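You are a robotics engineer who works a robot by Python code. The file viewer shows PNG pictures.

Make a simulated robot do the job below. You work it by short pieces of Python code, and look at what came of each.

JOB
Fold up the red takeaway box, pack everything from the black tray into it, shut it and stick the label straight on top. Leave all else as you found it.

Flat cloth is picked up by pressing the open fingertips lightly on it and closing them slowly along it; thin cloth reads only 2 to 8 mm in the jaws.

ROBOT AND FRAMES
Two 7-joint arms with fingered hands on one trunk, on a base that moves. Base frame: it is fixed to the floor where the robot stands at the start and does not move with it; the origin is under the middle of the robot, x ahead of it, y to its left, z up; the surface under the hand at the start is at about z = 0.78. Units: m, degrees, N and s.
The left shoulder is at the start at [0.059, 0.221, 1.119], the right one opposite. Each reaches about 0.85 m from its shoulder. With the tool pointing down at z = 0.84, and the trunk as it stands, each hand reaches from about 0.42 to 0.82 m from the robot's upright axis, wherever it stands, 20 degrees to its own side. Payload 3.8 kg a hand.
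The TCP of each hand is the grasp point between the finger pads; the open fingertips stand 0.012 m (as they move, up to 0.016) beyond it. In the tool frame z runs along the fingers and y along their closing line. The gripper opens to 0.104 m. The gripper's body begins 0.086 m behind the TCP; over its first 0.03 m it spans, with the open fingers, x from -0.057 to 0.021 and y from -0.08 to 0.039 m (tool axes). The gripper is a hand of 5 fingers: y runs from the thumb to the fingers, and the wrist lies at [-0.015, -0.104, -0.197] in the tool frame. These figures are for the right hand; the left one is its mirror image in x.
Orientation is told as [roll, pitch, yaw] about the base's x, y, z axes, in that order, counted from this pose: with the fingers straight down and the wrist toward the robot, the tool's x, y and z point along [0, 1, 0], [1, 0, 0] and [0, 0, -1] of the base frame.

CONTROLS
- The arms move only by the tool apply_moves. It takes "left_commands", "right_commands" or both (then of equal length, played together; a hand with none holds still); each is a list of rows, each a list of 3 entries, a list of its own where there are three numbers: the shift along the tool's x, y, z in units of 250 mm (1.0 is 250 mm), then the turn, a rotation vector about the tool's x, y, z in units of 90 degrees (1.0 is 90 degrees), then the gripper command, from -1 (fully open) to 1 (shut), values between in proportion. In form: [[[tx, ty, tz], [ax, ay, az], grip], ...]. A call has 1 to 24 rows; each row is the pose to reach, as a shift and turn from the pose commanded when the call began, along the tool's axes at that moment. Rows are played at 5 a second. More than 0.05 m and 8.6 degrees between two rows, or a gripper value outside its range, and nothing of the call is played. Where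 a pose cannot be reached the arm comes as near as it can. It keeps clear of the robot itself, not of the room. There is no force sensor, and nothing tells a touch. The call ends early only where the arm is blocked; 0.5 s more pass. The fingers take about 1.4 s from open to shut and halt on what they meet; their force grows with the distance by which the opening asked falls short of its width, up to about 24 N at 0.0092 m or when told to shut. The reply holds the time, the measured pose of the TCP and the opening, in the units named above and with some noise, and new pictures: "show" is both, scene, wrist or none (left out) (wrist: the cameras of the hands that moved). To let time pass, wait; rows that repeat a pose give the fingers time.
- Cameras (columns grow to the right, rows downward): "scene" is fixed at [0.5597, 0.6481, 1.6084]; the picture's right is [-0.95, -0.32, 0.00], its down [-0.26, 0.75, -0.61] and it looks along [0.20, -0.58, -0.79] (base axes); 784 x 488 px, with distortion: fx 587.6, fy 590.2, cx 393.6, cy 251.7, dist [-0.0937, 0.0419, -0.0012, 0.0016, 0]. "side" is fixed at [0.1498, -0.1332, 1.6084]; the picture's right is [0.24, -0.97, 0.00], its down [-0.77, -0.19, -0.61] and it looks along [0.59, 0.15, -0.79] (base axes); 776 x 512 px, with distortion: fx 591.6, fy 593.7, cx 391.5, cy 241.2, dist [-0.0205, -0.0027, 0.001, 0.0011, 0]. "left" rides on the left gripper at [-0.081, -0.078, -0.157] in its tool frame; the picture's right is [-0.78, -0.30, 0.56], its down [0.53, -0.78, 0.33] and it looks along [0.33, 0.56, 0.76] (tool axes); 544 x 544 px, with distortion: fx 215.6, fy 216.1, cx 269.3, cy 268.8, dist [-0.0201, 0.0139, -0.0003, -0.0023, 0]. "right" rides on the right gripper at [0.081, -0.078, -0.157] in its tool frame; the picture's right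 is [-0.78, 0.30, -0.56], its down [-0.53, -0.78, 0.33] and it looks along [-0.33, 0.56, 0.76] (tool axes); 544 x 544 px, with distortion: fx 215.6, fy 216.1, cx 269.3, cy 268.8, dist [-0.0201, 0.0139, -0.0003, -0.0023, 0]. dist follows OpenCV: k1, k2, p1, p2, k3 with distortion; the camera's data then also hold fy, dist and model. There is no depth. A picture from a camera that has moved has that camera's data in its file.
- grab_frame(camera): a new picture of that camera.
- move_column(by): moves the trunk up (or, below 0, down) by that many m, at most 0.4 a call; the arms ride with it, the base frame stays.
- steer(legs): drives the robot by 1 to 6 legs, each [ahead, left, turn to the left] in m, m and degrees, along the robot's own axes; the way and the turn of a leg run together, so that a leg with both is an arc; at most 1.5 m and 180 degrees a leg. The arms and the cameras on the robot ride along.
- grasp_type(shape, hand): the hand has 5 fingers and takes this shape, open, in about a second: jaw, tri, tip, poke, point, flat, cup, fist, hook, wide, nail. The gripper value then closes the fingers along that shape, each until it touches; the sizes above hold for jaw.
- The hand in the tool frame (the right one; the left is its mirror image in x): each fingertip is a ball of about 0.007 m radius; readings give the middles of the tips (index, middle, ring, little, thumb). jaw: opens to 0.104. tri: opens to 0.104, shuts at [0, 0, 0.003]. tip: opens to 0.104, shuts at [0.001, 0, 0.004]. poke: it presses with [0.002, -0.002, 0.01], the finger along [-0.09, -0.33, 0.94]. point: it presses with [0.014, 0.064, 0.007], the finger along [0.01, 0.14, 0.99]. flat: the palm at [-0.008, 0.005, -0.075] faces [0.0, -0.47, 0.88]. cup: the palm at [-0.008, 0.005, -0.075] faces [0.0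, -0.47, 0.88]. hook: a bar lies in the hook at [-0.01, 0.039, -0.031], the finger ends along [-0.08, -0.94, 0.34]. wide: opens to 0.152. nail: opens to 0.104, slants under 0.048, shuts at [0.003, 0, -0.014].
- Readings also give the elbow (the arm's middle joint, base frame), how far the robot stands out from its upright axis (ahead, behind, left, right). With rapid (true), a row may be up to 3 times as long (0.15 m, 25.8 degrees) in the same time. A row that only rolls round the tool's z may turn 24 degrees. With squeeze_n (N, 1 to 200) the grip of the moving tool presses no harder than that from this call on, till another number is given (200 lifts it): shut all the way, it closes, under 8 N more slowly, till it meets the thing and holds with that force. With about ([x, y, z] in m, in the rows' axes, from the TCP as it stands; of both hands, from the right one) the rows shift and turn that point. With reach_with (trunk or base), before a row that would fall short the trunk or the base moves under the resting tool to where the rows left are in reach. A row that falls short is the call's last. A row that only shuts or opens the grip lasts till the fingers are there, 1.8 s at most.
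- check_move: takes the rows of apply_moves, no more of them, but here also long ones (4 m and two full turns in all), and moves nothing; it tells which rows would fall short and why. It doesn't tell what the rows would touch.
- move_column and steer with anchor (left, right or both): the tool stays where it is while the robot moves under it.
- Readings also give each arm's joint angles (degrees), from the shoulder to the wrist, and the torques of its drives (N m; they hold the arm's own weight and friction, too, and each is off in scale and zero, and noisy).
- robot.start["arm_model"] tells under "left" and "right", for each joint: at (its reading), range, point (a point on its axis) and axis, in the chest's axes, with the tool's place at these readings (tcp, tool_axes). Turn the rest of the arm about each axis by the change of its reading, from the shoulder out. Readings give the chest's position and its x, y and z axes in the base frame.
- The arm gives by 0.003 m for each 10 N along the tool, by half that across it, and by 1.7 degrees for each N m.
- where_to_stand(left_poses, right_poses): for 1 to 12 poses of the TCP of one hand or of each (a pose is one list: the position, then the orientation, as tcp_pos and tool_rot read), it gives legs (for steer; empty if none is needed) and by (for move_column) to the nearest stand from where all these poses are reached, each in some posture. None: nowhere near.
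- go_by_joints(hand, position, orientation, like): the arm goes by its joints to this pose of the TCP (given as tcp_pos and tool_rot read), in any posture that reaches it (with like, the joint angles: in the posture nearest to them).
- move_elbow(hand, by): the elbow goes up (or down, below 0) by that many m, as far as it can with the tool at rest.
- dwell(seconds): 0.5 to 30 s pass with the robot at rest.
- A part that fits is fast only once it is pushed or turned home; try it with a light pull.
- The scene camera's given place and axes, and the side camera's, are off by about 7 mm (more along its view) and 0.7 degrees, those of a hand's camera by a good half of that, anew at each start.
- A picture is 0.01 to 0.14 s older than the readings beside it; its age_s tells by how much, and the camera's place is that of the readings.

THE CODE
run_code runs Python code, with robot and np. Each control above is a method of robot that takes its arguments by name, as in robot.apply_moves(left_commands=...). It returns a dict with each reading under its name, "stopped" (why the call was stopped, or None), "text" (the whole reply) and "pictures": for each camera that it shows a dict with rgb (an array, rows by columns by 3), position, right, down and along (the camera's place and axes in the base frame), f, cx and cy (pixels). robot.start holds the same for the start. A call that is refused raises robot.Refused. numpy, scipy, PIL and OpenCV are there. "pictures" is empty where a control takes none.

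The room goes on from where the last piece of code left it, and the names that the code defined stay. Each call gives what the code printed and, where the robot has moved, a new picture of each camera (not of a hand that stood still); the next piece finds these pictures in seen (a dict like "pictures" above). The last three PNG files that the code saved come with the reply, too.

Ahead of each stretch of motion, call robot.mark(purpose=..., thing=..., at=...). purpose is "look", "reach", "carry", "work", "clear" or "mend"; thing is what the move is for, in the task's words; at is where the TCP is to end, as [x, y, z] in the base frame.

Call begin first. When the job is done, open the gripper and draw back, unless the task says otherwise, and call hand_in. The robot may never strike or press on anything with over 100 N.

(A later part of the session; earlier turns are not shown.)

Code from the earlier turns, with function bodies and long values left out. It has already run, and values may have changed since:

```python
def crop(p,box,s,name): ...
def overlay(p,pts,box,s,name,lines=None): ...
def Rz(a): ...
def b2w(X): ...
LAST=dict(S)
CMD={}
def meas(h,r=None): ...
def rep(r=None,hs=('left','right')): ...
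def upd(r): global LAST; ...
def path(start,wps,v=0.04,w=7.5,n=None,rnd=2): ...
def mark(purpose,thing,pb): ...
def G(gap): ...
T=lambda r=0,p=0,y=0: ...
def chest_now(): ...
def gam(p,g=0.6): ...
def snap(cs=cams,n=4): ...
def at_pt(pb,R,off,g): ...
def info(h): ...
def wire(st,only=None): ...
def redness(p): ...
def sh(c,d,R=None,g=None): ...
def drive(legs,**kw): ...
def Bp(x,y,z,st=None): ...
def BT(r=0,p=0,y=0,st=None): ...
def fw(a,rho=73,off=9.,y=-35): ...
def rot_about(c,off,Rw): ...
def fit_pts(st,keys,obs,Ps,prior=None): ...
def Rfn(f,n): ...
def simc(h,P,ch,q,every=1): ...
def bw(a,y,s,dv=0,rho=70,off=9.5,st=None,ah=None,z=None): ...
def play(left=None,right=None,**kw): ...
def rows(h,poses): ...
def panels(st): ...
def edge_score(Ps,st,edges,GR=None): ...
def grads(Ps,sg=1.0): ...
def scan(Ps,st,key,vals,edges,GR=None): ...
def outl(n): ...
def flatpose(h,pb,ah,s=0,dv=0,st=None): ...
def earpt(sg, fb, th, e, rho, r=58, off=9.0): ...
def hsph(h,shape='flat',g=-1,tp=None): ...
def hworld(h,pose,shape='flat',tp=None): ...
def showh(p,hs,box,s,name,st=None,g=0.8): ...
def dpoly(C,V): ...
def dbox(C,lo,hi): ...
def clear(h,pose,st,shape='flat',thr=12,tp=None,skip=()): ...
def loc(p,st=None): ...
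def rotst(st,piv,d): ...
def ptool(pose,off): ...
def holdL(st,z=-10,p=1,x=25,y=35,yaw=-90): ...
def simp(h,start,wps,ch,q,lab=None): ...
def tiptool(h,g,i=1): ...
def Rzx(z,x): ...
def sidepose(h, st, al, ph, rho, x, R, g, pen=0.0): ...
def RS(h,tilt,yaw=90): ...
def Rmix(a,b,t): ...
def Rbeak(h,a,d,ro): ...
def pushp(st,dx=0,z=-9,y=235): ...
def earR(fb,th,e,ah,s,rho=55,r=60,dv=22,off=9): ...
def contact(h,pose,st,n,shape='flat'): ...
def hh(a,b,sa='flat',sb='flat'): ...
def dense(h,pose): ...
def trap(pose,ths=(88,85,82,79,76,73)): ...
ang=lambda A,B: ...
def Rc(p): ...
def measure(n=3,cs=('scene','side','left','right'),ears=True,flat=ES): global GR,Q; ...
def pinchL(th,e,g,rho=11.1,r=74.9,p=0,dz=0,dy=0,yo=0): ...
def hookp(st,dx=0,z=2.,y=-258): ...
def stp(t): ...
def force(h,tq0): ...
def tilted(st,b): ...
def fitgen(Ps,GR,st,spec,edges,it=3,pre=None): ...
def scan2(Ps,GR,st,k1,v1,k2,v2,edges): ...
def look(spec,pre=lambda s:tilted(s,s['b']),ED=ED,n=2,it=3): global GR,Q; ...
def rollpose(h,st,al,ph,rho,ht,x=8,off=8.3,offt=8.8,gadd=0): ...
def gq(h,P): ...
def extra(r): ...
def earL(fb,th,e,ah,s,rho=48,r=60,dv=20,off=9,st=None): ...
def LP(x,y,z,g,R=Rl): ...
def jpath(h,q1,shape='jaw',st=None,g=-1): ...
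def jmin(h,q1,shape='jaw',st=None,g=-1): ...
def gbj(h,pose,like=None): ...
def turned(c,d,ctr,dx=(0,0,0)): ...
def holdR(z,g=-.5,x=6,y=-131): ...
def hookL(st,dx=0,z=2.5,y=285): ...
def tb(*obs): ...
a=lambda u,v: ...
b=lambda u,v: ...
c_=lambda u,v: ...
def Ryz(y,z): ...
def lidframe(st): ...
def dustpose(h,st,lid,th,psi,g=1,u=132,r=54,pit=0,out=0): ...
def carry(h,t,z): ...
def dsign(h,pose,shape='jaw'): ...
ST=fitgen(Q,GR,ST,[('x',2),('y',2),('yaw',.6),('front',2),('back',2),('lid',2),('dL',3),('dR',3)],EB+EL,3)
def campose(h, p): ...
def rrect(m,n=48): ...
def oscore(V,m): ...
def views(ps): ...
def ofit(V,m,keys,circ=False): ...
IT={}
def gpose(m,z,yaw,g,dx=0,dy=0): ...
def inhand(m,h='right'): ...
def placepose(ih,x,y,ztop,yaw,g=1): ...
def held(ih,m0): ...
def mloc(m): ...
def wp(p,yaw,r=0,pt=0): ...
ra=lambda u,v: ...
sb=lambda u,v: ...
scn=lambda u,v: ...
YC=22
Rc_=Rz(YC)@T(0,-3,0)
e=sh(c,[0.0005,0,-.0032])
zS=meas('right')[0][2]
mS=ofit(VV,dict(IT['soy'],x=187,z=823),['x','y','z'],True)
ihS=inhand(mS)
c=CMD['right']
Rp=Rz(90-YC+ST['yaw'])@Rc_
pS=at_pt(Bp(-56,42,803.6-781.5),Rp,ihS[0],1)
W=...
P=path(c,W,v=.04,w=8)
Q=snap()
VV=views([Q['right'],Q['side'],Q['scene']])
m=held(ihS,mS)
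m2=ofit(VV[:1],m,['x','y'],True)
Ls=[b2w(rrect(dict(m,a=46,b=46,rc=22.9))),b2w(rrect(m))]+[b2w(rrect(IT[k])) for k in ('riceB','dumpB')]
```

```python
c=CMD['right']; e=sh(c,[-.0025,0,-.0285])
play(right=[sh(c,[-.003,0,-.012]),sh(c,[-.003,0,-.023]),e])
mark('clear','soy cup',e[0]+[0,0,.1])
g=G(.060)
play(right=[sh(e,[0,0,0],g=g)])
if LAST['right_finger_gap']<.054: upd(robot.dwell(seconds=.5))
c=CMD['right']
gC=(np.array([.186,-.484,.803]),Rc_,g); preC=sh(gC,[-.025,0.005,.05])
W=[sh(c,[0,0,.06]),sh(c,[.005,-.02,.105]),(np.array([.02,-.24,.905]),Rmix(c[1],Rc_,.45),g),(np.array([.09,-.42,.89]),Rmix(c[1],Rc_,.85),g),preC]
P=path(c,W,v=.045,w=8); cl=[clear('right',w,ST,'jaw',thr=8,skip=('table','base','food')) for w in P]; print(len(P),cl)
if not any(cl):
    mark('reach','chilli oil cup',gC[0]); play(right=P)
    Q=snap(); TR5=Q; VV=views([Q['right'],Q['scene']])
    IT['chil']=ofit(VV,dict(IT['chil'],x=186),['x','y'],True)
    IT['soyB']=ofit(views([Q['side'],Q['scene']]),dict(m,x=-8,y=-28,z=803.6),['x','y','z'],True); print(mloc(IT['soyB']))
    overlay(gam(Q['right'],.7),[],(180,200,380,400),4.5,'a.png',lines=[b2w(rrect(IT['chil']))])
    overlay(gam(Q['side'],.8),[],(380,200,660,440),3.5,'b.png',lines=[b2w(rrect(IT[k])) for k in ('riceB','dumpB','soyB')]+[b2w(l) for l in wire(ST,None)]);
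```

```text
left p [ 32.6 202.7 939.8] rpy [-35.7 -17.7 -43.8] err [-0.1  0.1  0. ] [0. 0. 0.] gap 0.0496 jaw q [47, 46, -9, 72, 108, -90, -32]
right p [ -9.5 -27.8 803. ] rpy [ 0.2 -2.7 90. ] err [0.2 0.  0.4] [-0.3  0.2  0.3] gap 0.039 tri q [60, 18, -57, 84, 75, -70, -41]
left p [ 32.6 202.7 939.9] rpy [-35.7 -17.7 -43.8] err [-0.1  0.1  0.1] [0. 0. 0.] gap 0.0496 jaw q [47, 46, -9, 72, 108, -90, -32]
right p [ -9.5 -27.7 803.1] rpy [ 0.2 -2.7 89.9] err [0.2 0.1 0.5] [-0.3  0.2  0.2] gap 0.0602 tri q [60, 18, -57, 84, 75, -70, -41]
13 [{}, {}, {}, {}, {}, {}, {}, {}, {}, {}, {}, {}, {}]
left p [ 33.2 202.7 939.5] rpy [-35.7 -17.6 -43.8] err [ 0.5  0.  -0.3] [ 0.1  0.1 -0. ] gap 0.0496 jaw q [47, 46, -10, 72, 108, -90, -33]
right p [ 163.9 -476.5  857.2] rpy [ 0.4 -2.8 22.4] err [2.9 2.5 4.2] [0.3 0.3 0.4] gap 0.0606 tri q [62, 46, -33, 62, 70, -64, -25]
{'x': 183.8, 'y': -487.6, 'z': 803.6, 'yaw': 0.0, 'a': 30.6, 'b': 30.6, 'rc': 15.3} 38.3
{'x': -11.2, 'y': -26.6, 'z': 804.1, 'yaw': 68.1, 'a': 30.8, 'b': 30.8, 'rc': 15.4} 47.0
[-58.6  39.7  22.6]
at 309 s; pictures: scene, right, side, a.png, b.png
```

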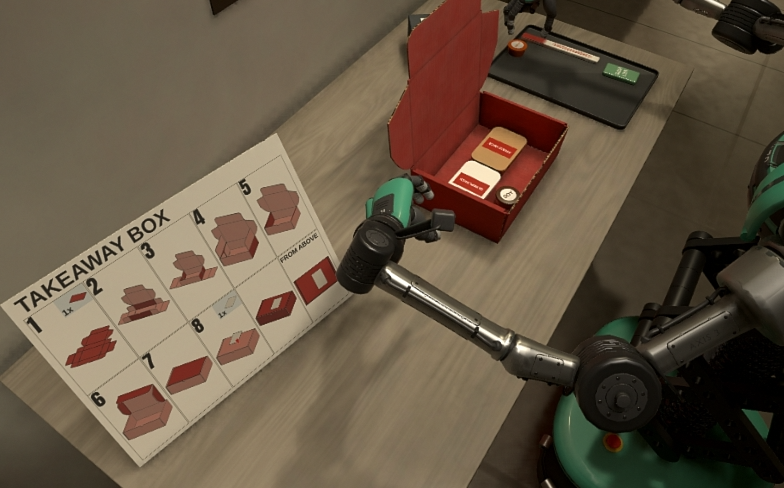

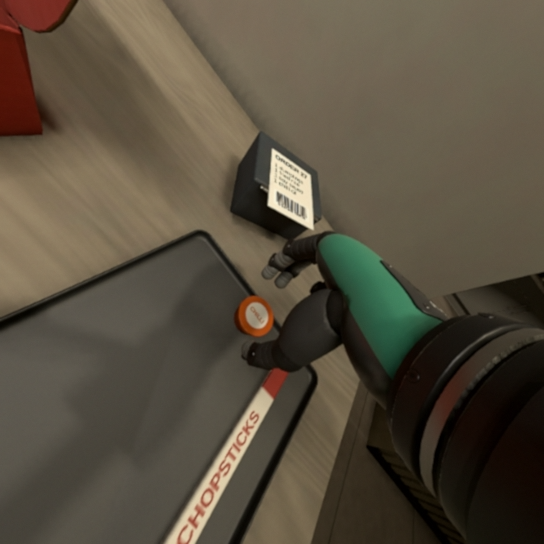

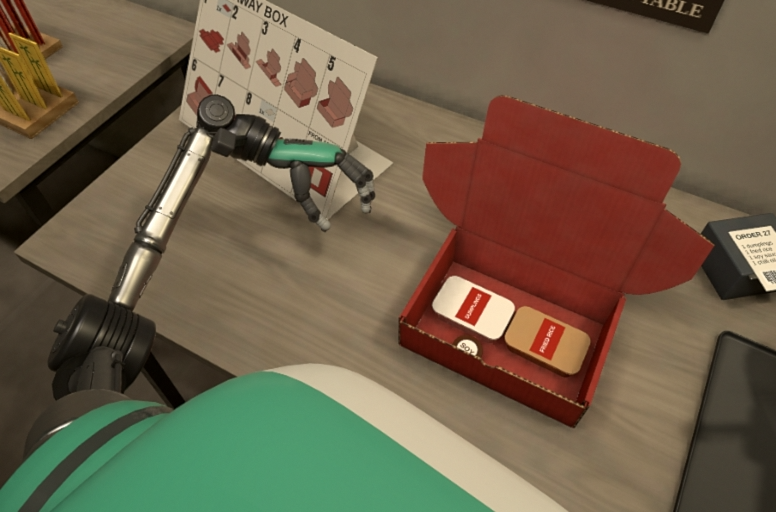

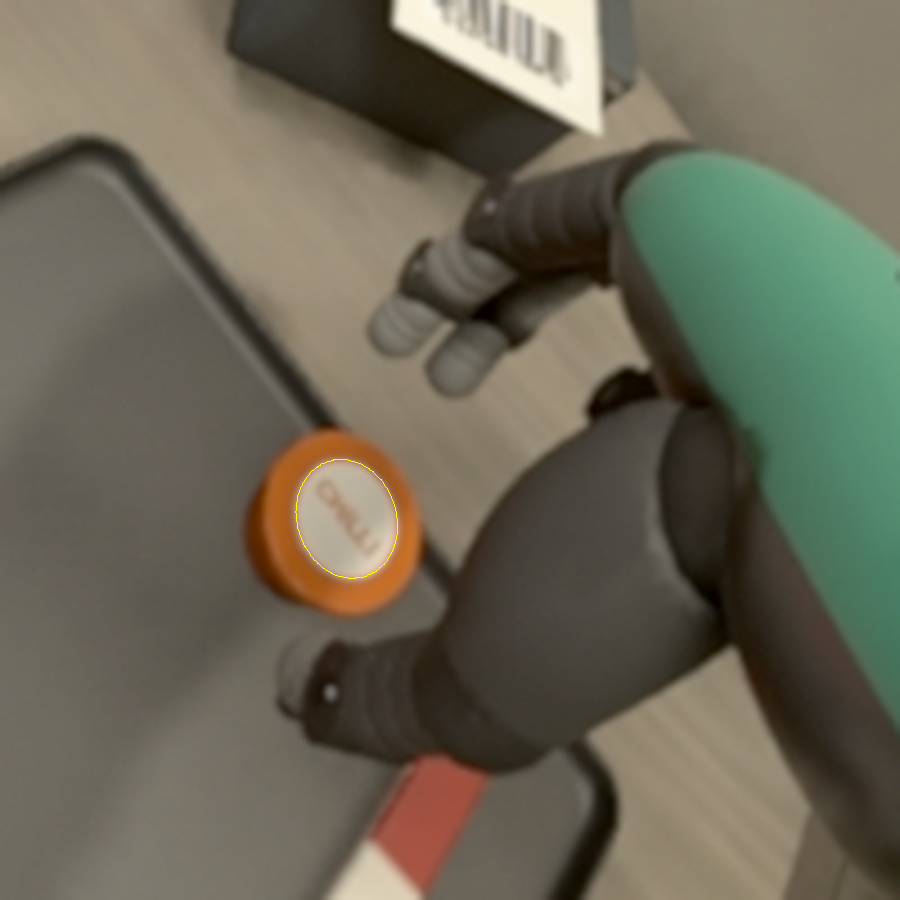

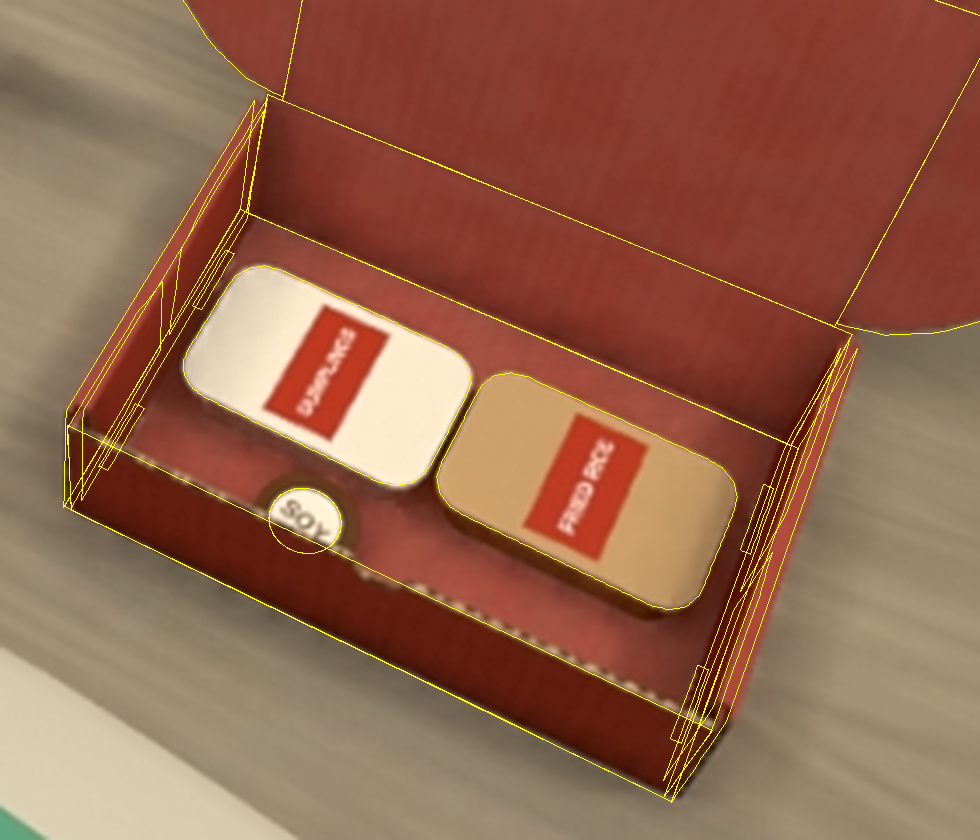

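```python
g2=G(.056)
gC=(np.array([.184,-.4875,.8030]),Rc_,g2)
P=[sh(gC,[-.010,0.002,.034]),sh(gC,[-.002,-.001,.018]),sh(gC,[-.0005,-.001,.007]),sh(gC,[-.0005,-.001,0])]
play(right=P); info('right')
Q=snap(['right','scene']); VV=views([Q['right'],Q['scene']]); m=ofit(VV,IT['chil'],['x','y'],True)
overlay(gam(Q['right'],.7),[],(180,200,380,400),4.5,'a.png',lines=[b2w(rrect(m))]);
```

```text
left p [ 32.7 202.6 939.9] rpy [-35.7 -17.7 -43.8] err [0.  0.  0.1] [0. 0. 0.] gap 0.0496 jaw q [47, 46, -10, 72, 108, -90, -33]
right p [ 185.1 -489.4  804.7] rpy [ 0.  -3.2 22.5] err [ 1.6 -0.9  1.7] [ 0.1 -0.2  0.5] gap 0.0549 tri q [65, 38, -33, 45, 71, -58, -36]
right tips_tool [[8.9, 34.6, 3.5], [-8.6, 34.8, 4.1], [-24.7, -6.9, -55.3], [-35.9, -7.7, -62.6], [0.0, -34.7, 2.2]] 
   tips [[213.8, -467.9, 803.1], [220.7, -484.0, 802.5], [185.4, -516.1, 859.5], [188.5, -526.9, 866.8], [153.2, -502.6, 800.6]] 
   tq [15.55, 4.06, 4.48, 4.78, 0.28, 0.69, 0.05]
{'x': 184.5, 'y': -486.5, 'z': 803.6, 'yaw': 0.0, 'a': 30.6, 'b': 30.6, 'rc': 15.3} 35.4
at 310 s; pictures: scene, right, side, a.png
```

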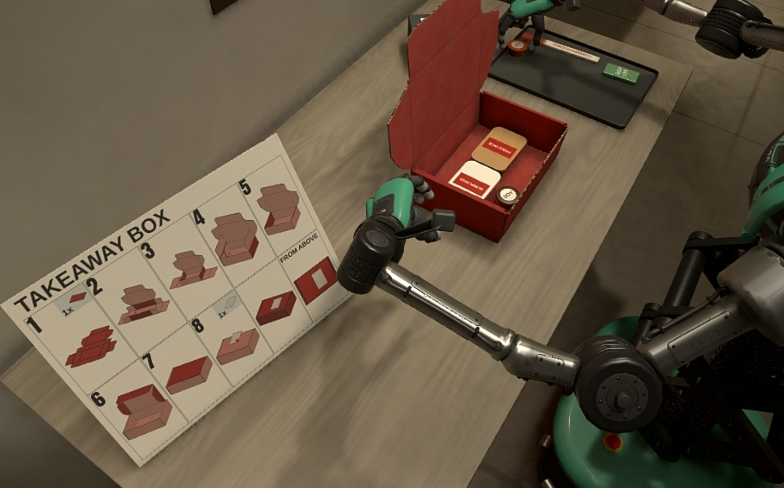

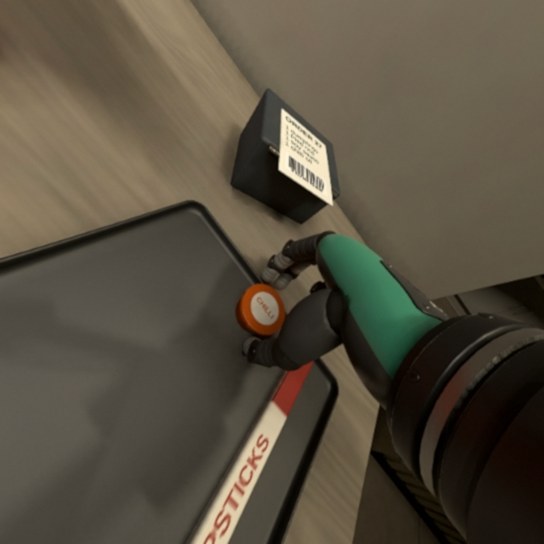

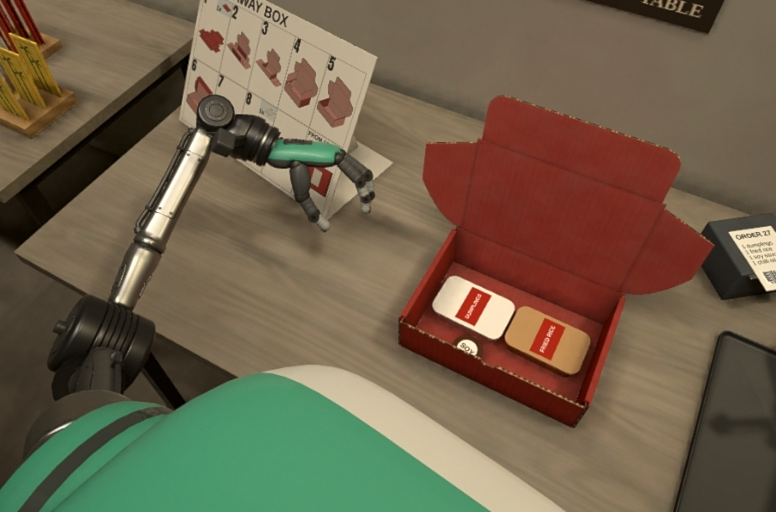

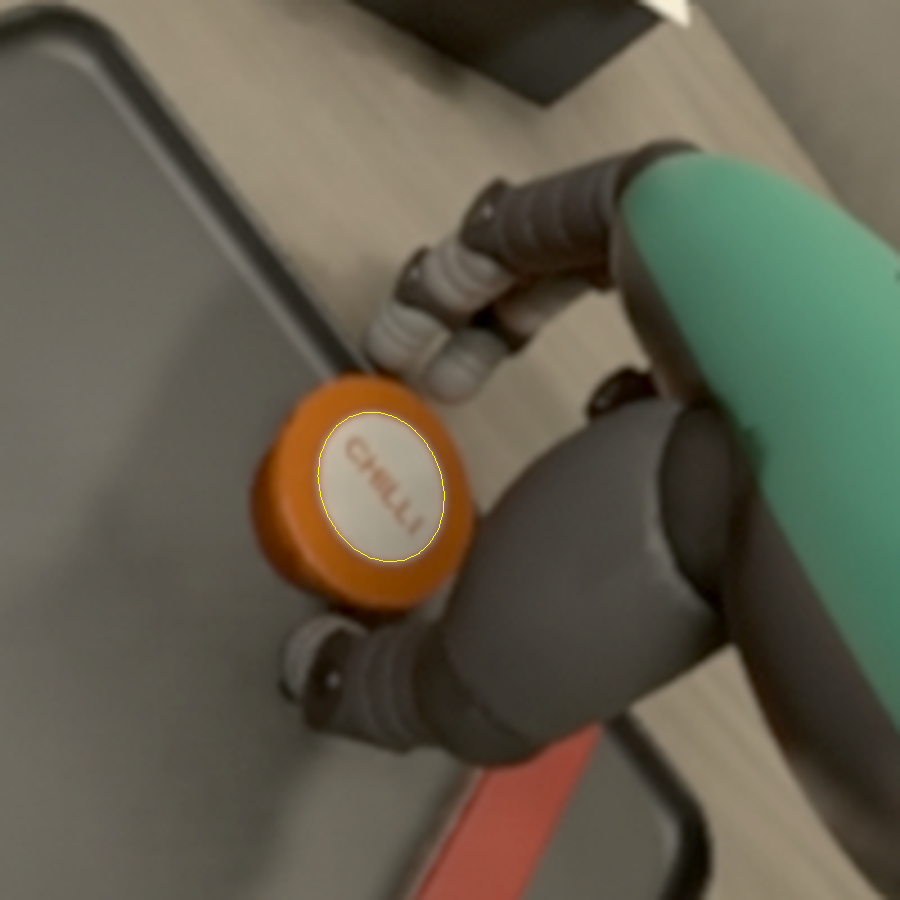

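```python
c=CMD['right']; e=sh(c,[-.0012,.0025,-.0022])
play(right=[e,sh(e,[0,0,0],g=1)],squeeze_n=8); info('right')
mark('carry','chilli oil cup',Bp(-54,-42,20))
play(right=[sh(e,[0,0,.008],g=1),sh(e,[-.004,0,.022],g=1)]); info('right')
Q=snap(['right','scene']); VV=views([Q['right'],Q['scene']])
mC=ofit(VV,dict(IT['chil'],x=182,z=824),['x','y','z'],True); ihC=inhand(mC); print(np.round(ihC[0]*1000,1))
overlay(gam(Q['right'],.7),[],(180,200,380,400),4.5,'a.png',lines=[b2w(rrect(mC))]);
```

```text
left p [ 32.6 202.6 939.9] rpy [-35.7 -17.7 -43.8] err [-0.1 -0.   0.1] [0. 0. 0.] gap 0.0496 jaw q [47, 46, -10, 72, 108, -90, -33]
right p [ 184.  -486.1  804.1] rpy [-0.1 -3.1 22.4] err [ 1.7 -0.1  3.3] [-0.1 -0.1  0.4] gap 0.0409 tri q [64, 38, -33, 46, 70, -58, -35]
right tips_tool [[8.6, 31.4, 3.0], [-8.7, 26.6, 3.6], [-24.1, -7.5, -60.3], [-34.9, -8.7, -66.3], [0.9, -27.6, 3.0]] 
   tips [[209.8, -466.2, 802.8], [212.0, -484.0, 802.0], [183.2, -512.4, 863.9], [185.9, -523.0, 869.9], [158.3, -495.7, 799.6]] 
   tq [14.83, 4.41, 4.48, 4.66, 0.26, 0.39, 0.0]
left p [ 32.4 202.6 940. ] rpy [-35.7 -17.7 -43.8] err [-0.3 -0.1  0.2] [0. 0. 0.] gap 0.0496 jaw q [47, 46, -10, 72, 108, -90, -33]
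right p [ 177.9 -486.   823.4] rpy [-0.2 -2.9 22.4] err [-0.4 -0.   0.6] [-0.2  0.   0.4] gap 0.0408 tri q [64, 41, -33, 52, 70, -60, -32]
right tips_tool [[8.2, 27.8, 3.4], [-8.7, 26.6, 3.6], [-24.6, -5.0, -64.3], [-36.3, -7.2, -70.2], [-0.5, -27.3, 2.9]] 
   tips [[200.6, -467.8, 821.4], [205.9, -483.9, 821.2], [179.5, -511.7, 887.5], [181.7, -523.5, 893.3], [153.0, -496.9, 819.1]] 
   tq [15.78, 3.81, 5.25, 4.23, 0.42, 0.59, -0.03]
{'x': 182.9, 'y': -488.4, 'z': 822.7, 'yaw': 0.0, 'a': 30.6, 'b': 30.6, 'rc': 15.3} 33.6
[-4.1  3.7  0.9]
at 312 s; pictures: scene, right, side, a.png
```

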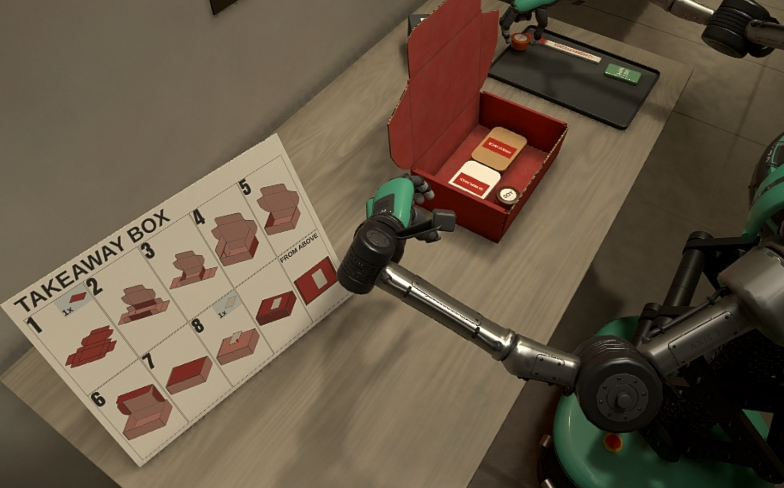

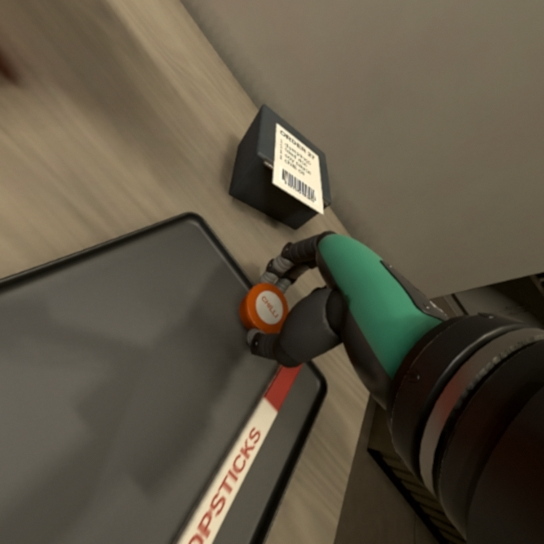

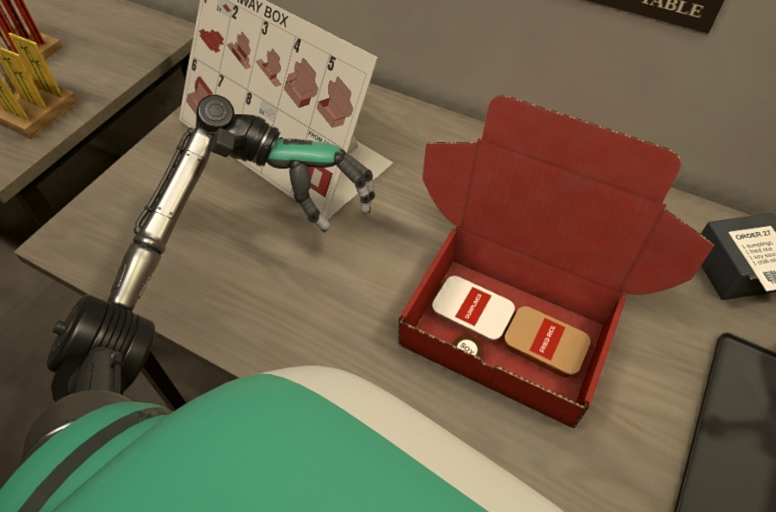

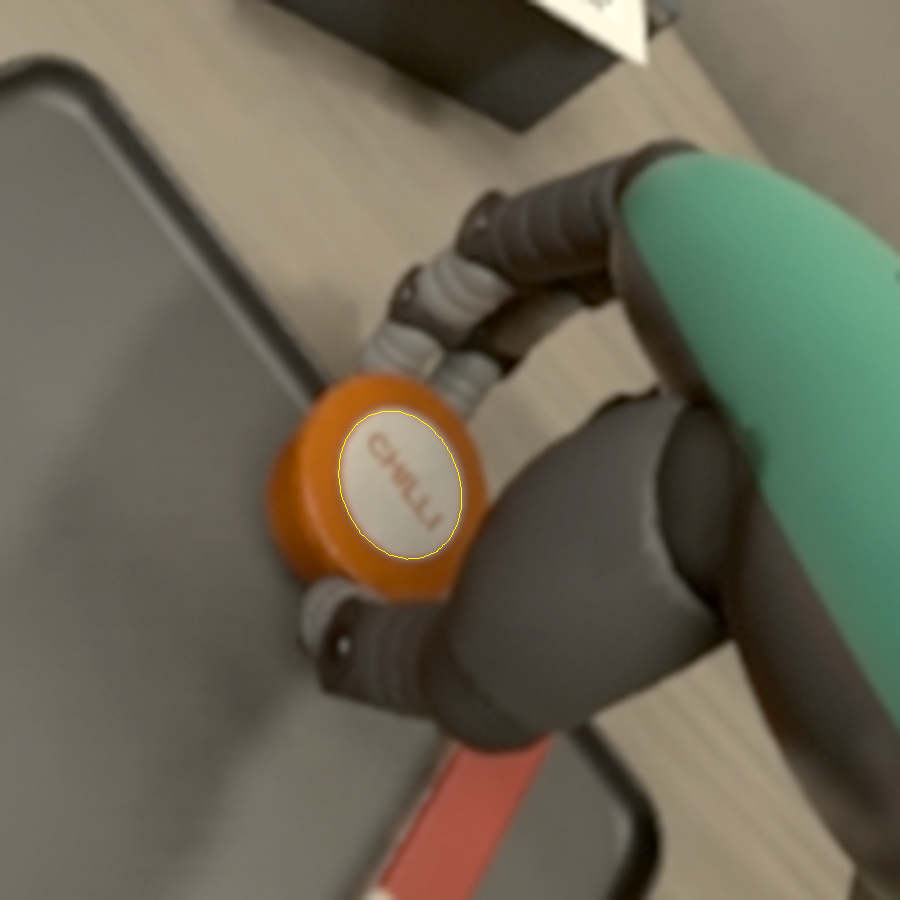

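```python
import time
time.sleep(1.0)
Q2=snap(['right','scene']); VV=views([Q2['right'],Q2['scene']])
mC2=ofit(VV,mC,['x','y','z'],True)
a=np.hstack([gam(Q['right'],.7)['rgb'][265:355,225:315],gam(Q2['right'],.7)['rgb'][265:355,225:315]]); crop(a,(0,0,180,90),6,'a.png')
crop(gam(Q2['scene'],.6),(495,15,555,65),14,'b.png')
```

```text
{'x': 182.9, 'y': -488.4, 'z': 822.7, 'yaw': 0.0, 'a': 30.6, 'b': 30.6, 'rc': 15.3} 33.0
at 312 s; pictures: a.png, b.png
```

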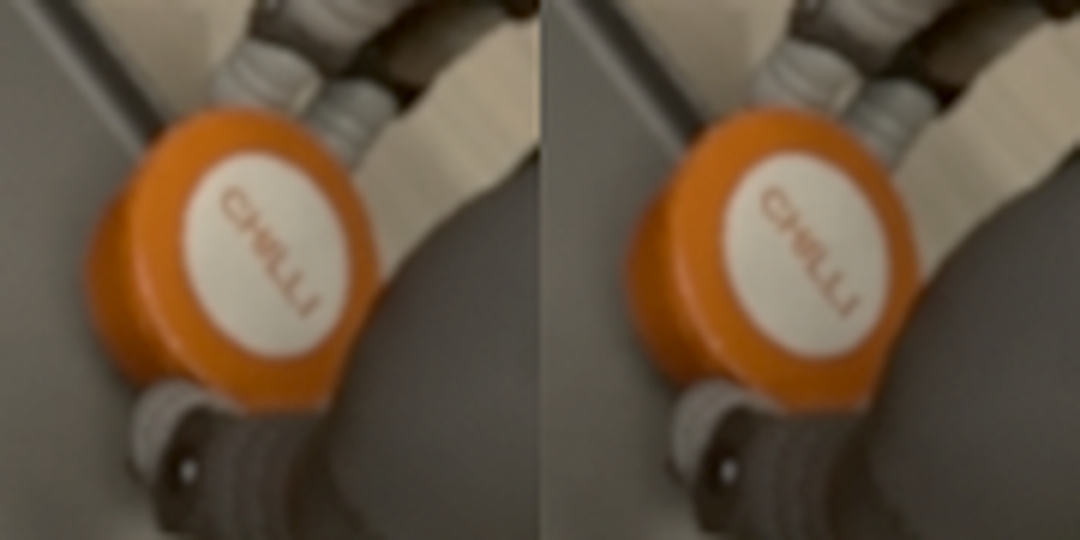

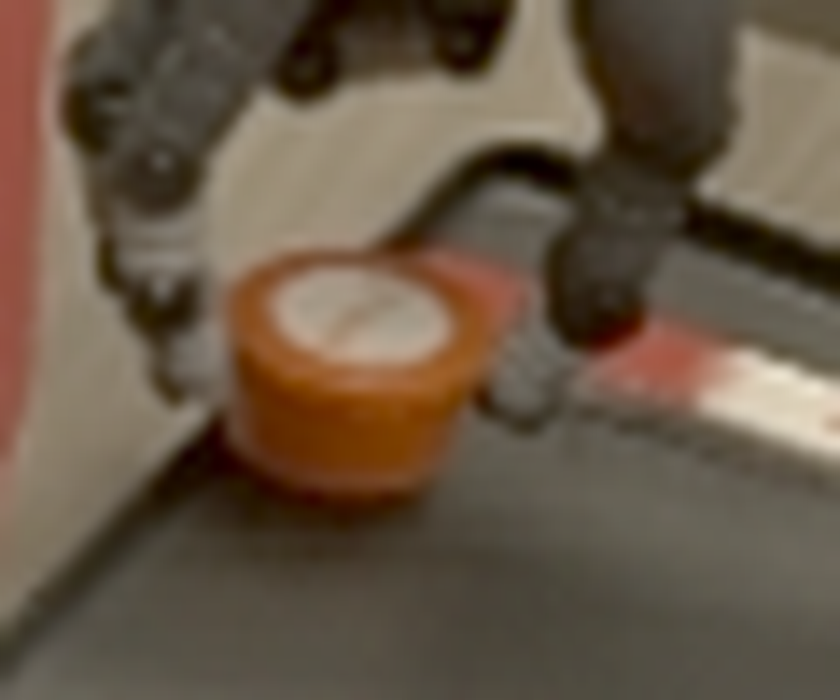

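```python
c=CMD['right']
pC=(Bp(-55.5,-45,25),Rp,1); print(clear('right',sh(pC,[0,0,0],g=G(.058)),ST,'jaw',thr=25))
W=[sh(c,[-.03,0.02,.045]),(np.array([.07,-.40,.90]),Rmix(c[1],Rp,.28),1),(np.array([0.005,-.27,.908]),Rmix(c[1],Rp,.68),1),sh(pC,[.006,-.005,.105]),sh(pC,[.001,0,.06]),sh(pC,[0,0,.03])]
P=path(c,W,v=.036,w=7); cl=[clear('right',w,ST,'jaw',thr=9,skip=('food','tray')) for w in P]; print(len(P),cl,np.round([loc(w[0]) for w in P[-6:]]))
if not any(cl):
    mark('carry','chilli oil cup',pC[0]); play(right=P)
    Q=snap(); VV=views([Q['right'],Q['side'],Q['scene']])
    m=held(ihC,mC); print(mloc(m)); m2=ofit(VV[:2],m,['x','y'],True); print(mloc(m2))
    Ls=[b2w(rrect(dict(m,a=46,b=46,rc=22.9))),b2w(rrect(m))]+[b2w(rrect(IT[k])) for k in ('riceB','dumpB')]
    overlay(gam(Q['right'],.7),[],(100,100,420,420),3,'a.png',lines=Ls)
    overlay(gam(Q['scene'],.7),[],(420,60,600,240),5,'b.png',lines=Ls);
```

```text
{'base': 'thumb 12', 'front': 'index 22', 'table': 'thumb 15'}
15 [{}, {}, {}, {}, {}, {}, {}, {}, {}, {}, {}, {}, {}, {}, {}] [[ -42. -160.  127.]
 [ -45. -125.  128.]
 [ -47.  -90.  127.]
 [ -50.  -57.  120.]
 [ -54.  -46.   90.]
 [ -56.  -45.   55.]]
left p [ 32.5 202.8 939.9] rpy [-35.7 -17.7 -43.8] err [-0.2  0.1  0.1] [0. 0. 0.] gap 0.0496 jaw q [47, 46, -9, 72, 108, -90, -32]
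right p [  -7.5 -109.6  835.8] rpy [ 0.1 -3.  89.8] err [ 1.1  1.7 -0.7] [0.  0.1 0.1] gap 0.0405 tri q [58, 29, -49, 92, 81, -77, -44]
[-50.4 -39.5  53.6]
{'x': -4.9, 'y': -108.3, 'z': 835.1, 'yaw': 67.4, 'a': 30.6, 'b': 30.6, 'rc': 15.3} 33.0
[-51.8 -42.   53.6]
at 316 s; pictures: scene, right, side, a.png, b.png
```

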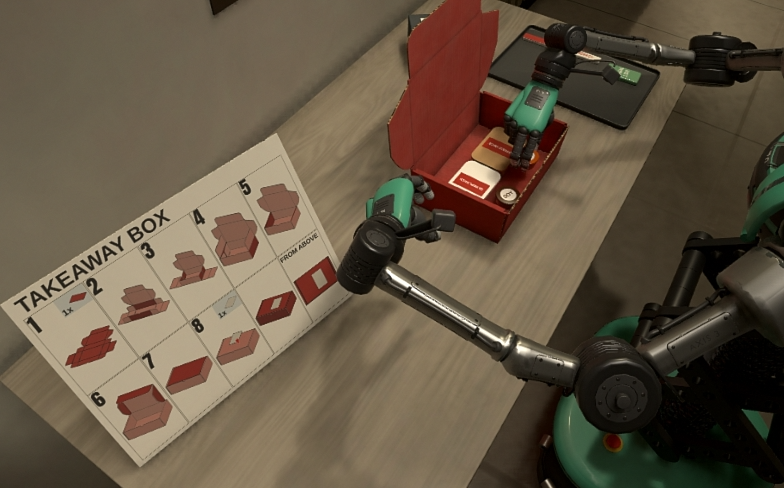

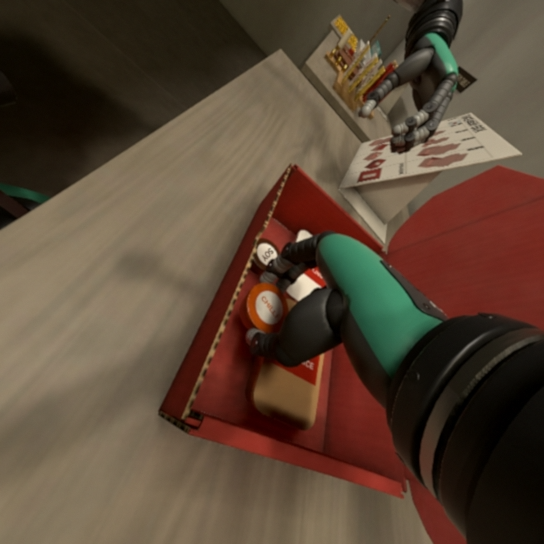

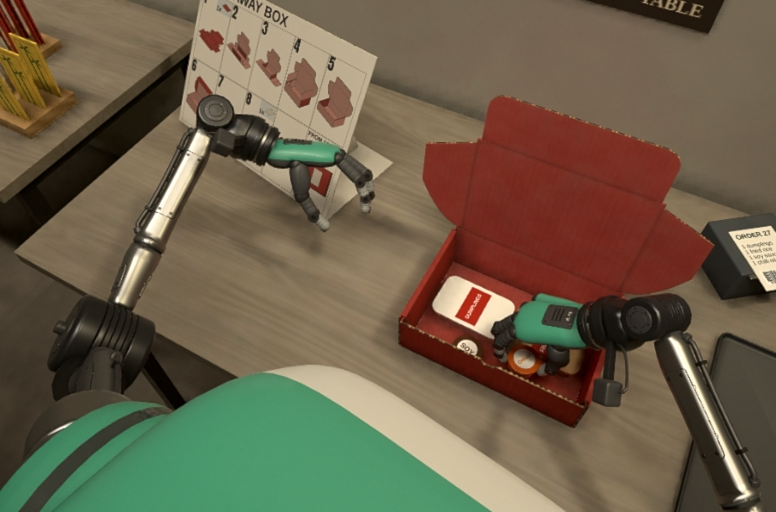

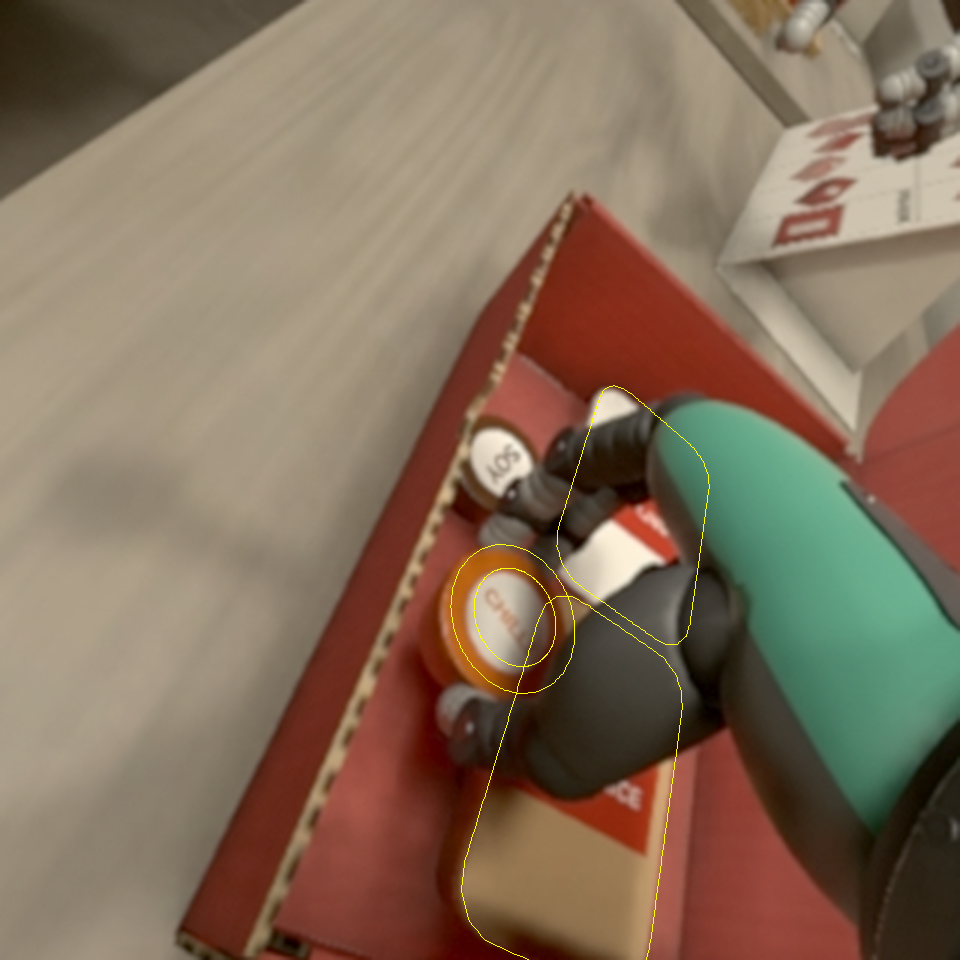

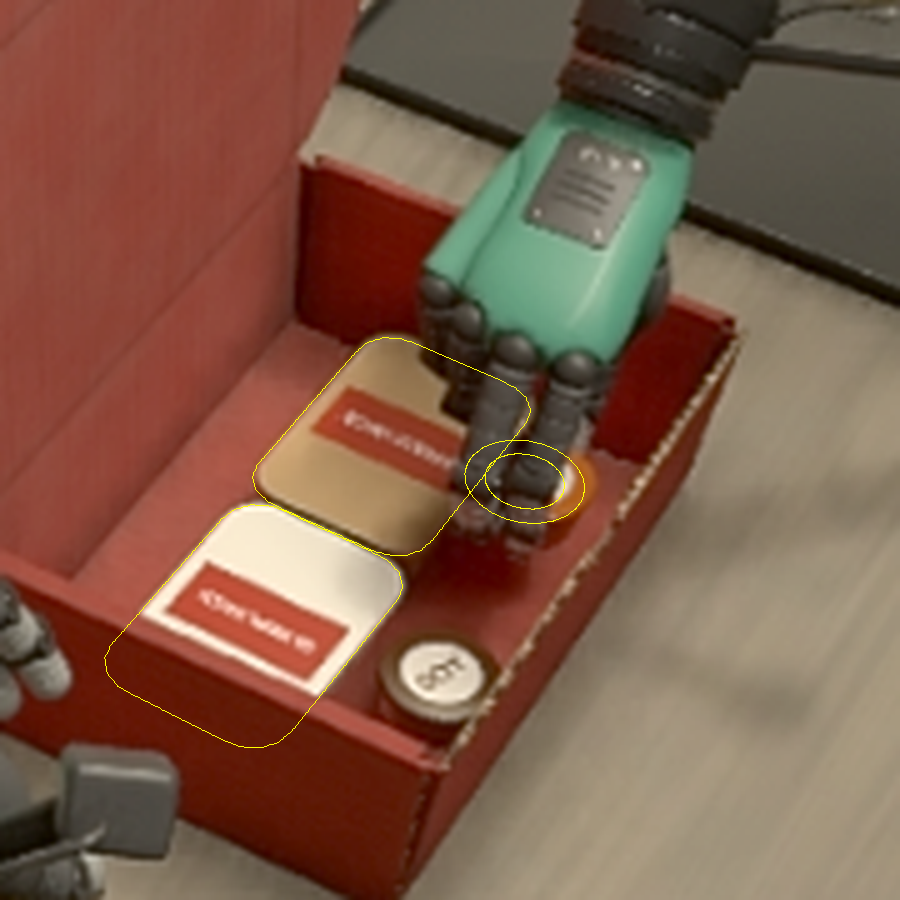

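```python
c=CMD['right']; e=sh(c,[-.0003,0,-.0315])
play(right=[sh(c,[-.0005,0,-.013]),sh(c,[-.0005,0,-.025]),e])
mark('clear','chilli oil cup',e[0]+[0,0,.1])
g=G(.060)
play(right=[sh(e,[0,0,0],g=g)])
if LAST['right_finger_gap']<.054: upd(robot.dwell(seconds=.5))
c=CMD['right']
preW=(np.array([-.068,-.535,.85]),T(0,0,92),g)
W=[sh(c,[0,0,.06]),sh(c,[0,-.02,.105]),(np.array([-.03,-.30,.905]),Rmix(c[1],preW[1],.5),g),(np.array([-.06,-.48,.885]),preW[1],g),preW]
P=path(c,W,v=.045,w=8); cl=[clear('right',w,ST,'jaw',thr=8,skip=('table','base','food')) for w in P]; print(len(P),cl)
simp('right',c,W+[sh(preW,[0,0,-.055])],chest_now(),LAST['right_joint angles'])
if not any(cl):
    mark('reach','wet wipe',np.array([-.068,-.541,.795])); play(right=P)
    upd(robot.grasp_type(shape='nail',hand='right')); c=CMD['right']; CMD['right']=(c[0],c[1],-1); rep(); info('right')
    Q=snap(); TR6=Q
    IT['chilB']=ofit(views([Q['side'],Q['scene']]),dict(m,x=-7,y=-108,z=803.6),['x','y','z'],True); print(mloc(IT['chilB']))
    IT['wipe']=ofit(views([Q['right'],Q['scene']]),dict(IT['wipe'],x=-68,y=-541),['x','y','z','yaw'])
    overlay(gam(Q['right'],.7),[],(150,170,400,420),3.6,'a.png',lines=[b2w(rrect(IT['wipe']))])
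    overlay(gam(Q['side'],.8),[],(380,200,660,440),3.5,'b.png',lines=[b2w(rrect(IT[k])) for k in ('riceB','dumpB','soyB','chilB')]);
```

```text
left p [ 32.6 202.6 939.9] rpy [-35.7 -17.7 -43.8] err [-0.1 -0.   0.1] [0. 0. 0.] gap 0.0496 jaw q [47, 46, -9, 72, 108, -90, -32]
right p [  -9.2 -112.2  805.7] rpy [ 0.1 -3.  89.8] err [-0.3 -0.9  0.7] [0.  0.1 0.1] gap 0.0405 tri q [55, 29, -50, 91, 80, -74, -47]
left p [ 32.6 202.7 939.9] rpy [-35.7 -17.7 -43.8] err [-0.1  0.1  0.1] [0. 0. 0.] gap 0.0496 jaw q [47, 46, -9, 72, 108, -90, -32]
right p [  -9.  -112.1  806.2] rpy [ 0.1 -3.  89.8] err [-0.1 -0.8  1.2] [0.  0.1 0.1] gap 0.0592 tri q [55, 29, -50, 91, 80, -74, -47]
12 [{}, {}, {}, {}, {}, {}, {}, {}, {}, {}, {}, {}]
  r 0 [  -9 -111  865] [ 60  29 -48  94  82 -79 -42] e0.0/0.0 elb [-0.23 -0.44  0.96] wr [ 0.01 -0.23  1.06]
  r 1 [  -9 -131  910] [ 63  31 -45  96  86 -84 -40] e0.0/0.0 elb [-0.23 -0.45  0.98] wr [ 0.01 -0.25  1.1 ]
  r 2 [ -30 -300  905] [ 53  53 -33 100  99 -89 -56] e0.0/0.0 elb [-0.3  -0.54  1.  ] wr [-0.01 -0.41  1.1 ]
  r 3 [ -60 -480  885] [ 42  70 -24  87 110 -95 -82] e0.0/0.0 elb [-0.37 -0.58  1.04] wr [-0.04 -0.58  1.08]
  r 4 [ -68 -535  850] [ 39  71 -24  78 110 -96 -93] e0.0/0.0 elb [-0.37 -0.59  1.04] wr [-0.05 -0.64  1.05]
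  r 5 [ -68 -535  795] [ 36  68 -26  74 107 -92 -98] e0.0/0.0 elb [-0.37 -0.58  1.02] wr [-0.05 -0.64  0.99]
left p [ 32.6 202.8 939.8] rpy [-35.7 -17.7 -43.8] err [-0.1  0.2  0. ] [0. 0. 0.] gap 0.0496 jaw q [47, 46, -9, 72, 108, -90, -32]
right p [ -65.1 -534.4  847.8] rpy [ 0.2 -0.1 92.5] err [ 2.9  0.6 -2.2] [0.1 0.2 0.5] gap 0.0592 tri q [40, 71, -26, 77, 110, -96, -94]
left p [ 32.5 202.5 940. ] rpy [-35.7 -17.7 -43.8] err [-0.2 -0.1  0.2] [0. 0. 0.] gap 0.0496 jaw q [47, 46, -9, 72, 108, -90, -32]
right p [ -64.9 -534.4  848.1] rpy [ 0.1  0.1 92.3] err [ 3.1  0.6 -1.9] [-0.1  0.1  0.3] gap 0.0975 nail q [41, 71, -26, 77, 110, -96, -94]
right tips_tool [[1.3, 58.6, 3.0], [-8.9, -3.8, -46.1], [-25.3, -7.5, -56.6], [-36.3, -8.6, -61.3], [-0.2, -59.7, 2.3]] 
   tips [[-68.5, -475.9, 845.0], [-55.7, -537.7, 894.2], [-39.2, -540.7, 904.7], [-28.2, -541.4, 909.4], [-62.3, -594.0, 845.9]] 
   tq [9.01, 9.4, 7.15, 1.44, 0.64, -0.04, 0.0]
{'x': -7.1, 'y': -110.9, 'z': 804.3, 'yaw': 67.4, 'a': 30.6, 'b': 30.6, 'rc': 15.3} 45.2
[-54.  -44.6  22.8]
{'x': -66.3, 'y': -541.9, 'z': 790.5, 'yaw': 4.6, 'a': 77.2, 'b': 41.8, 'rc': 1.0} 25.0
at 328 s; pictures: scene, right, side, a.png, b.png
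```

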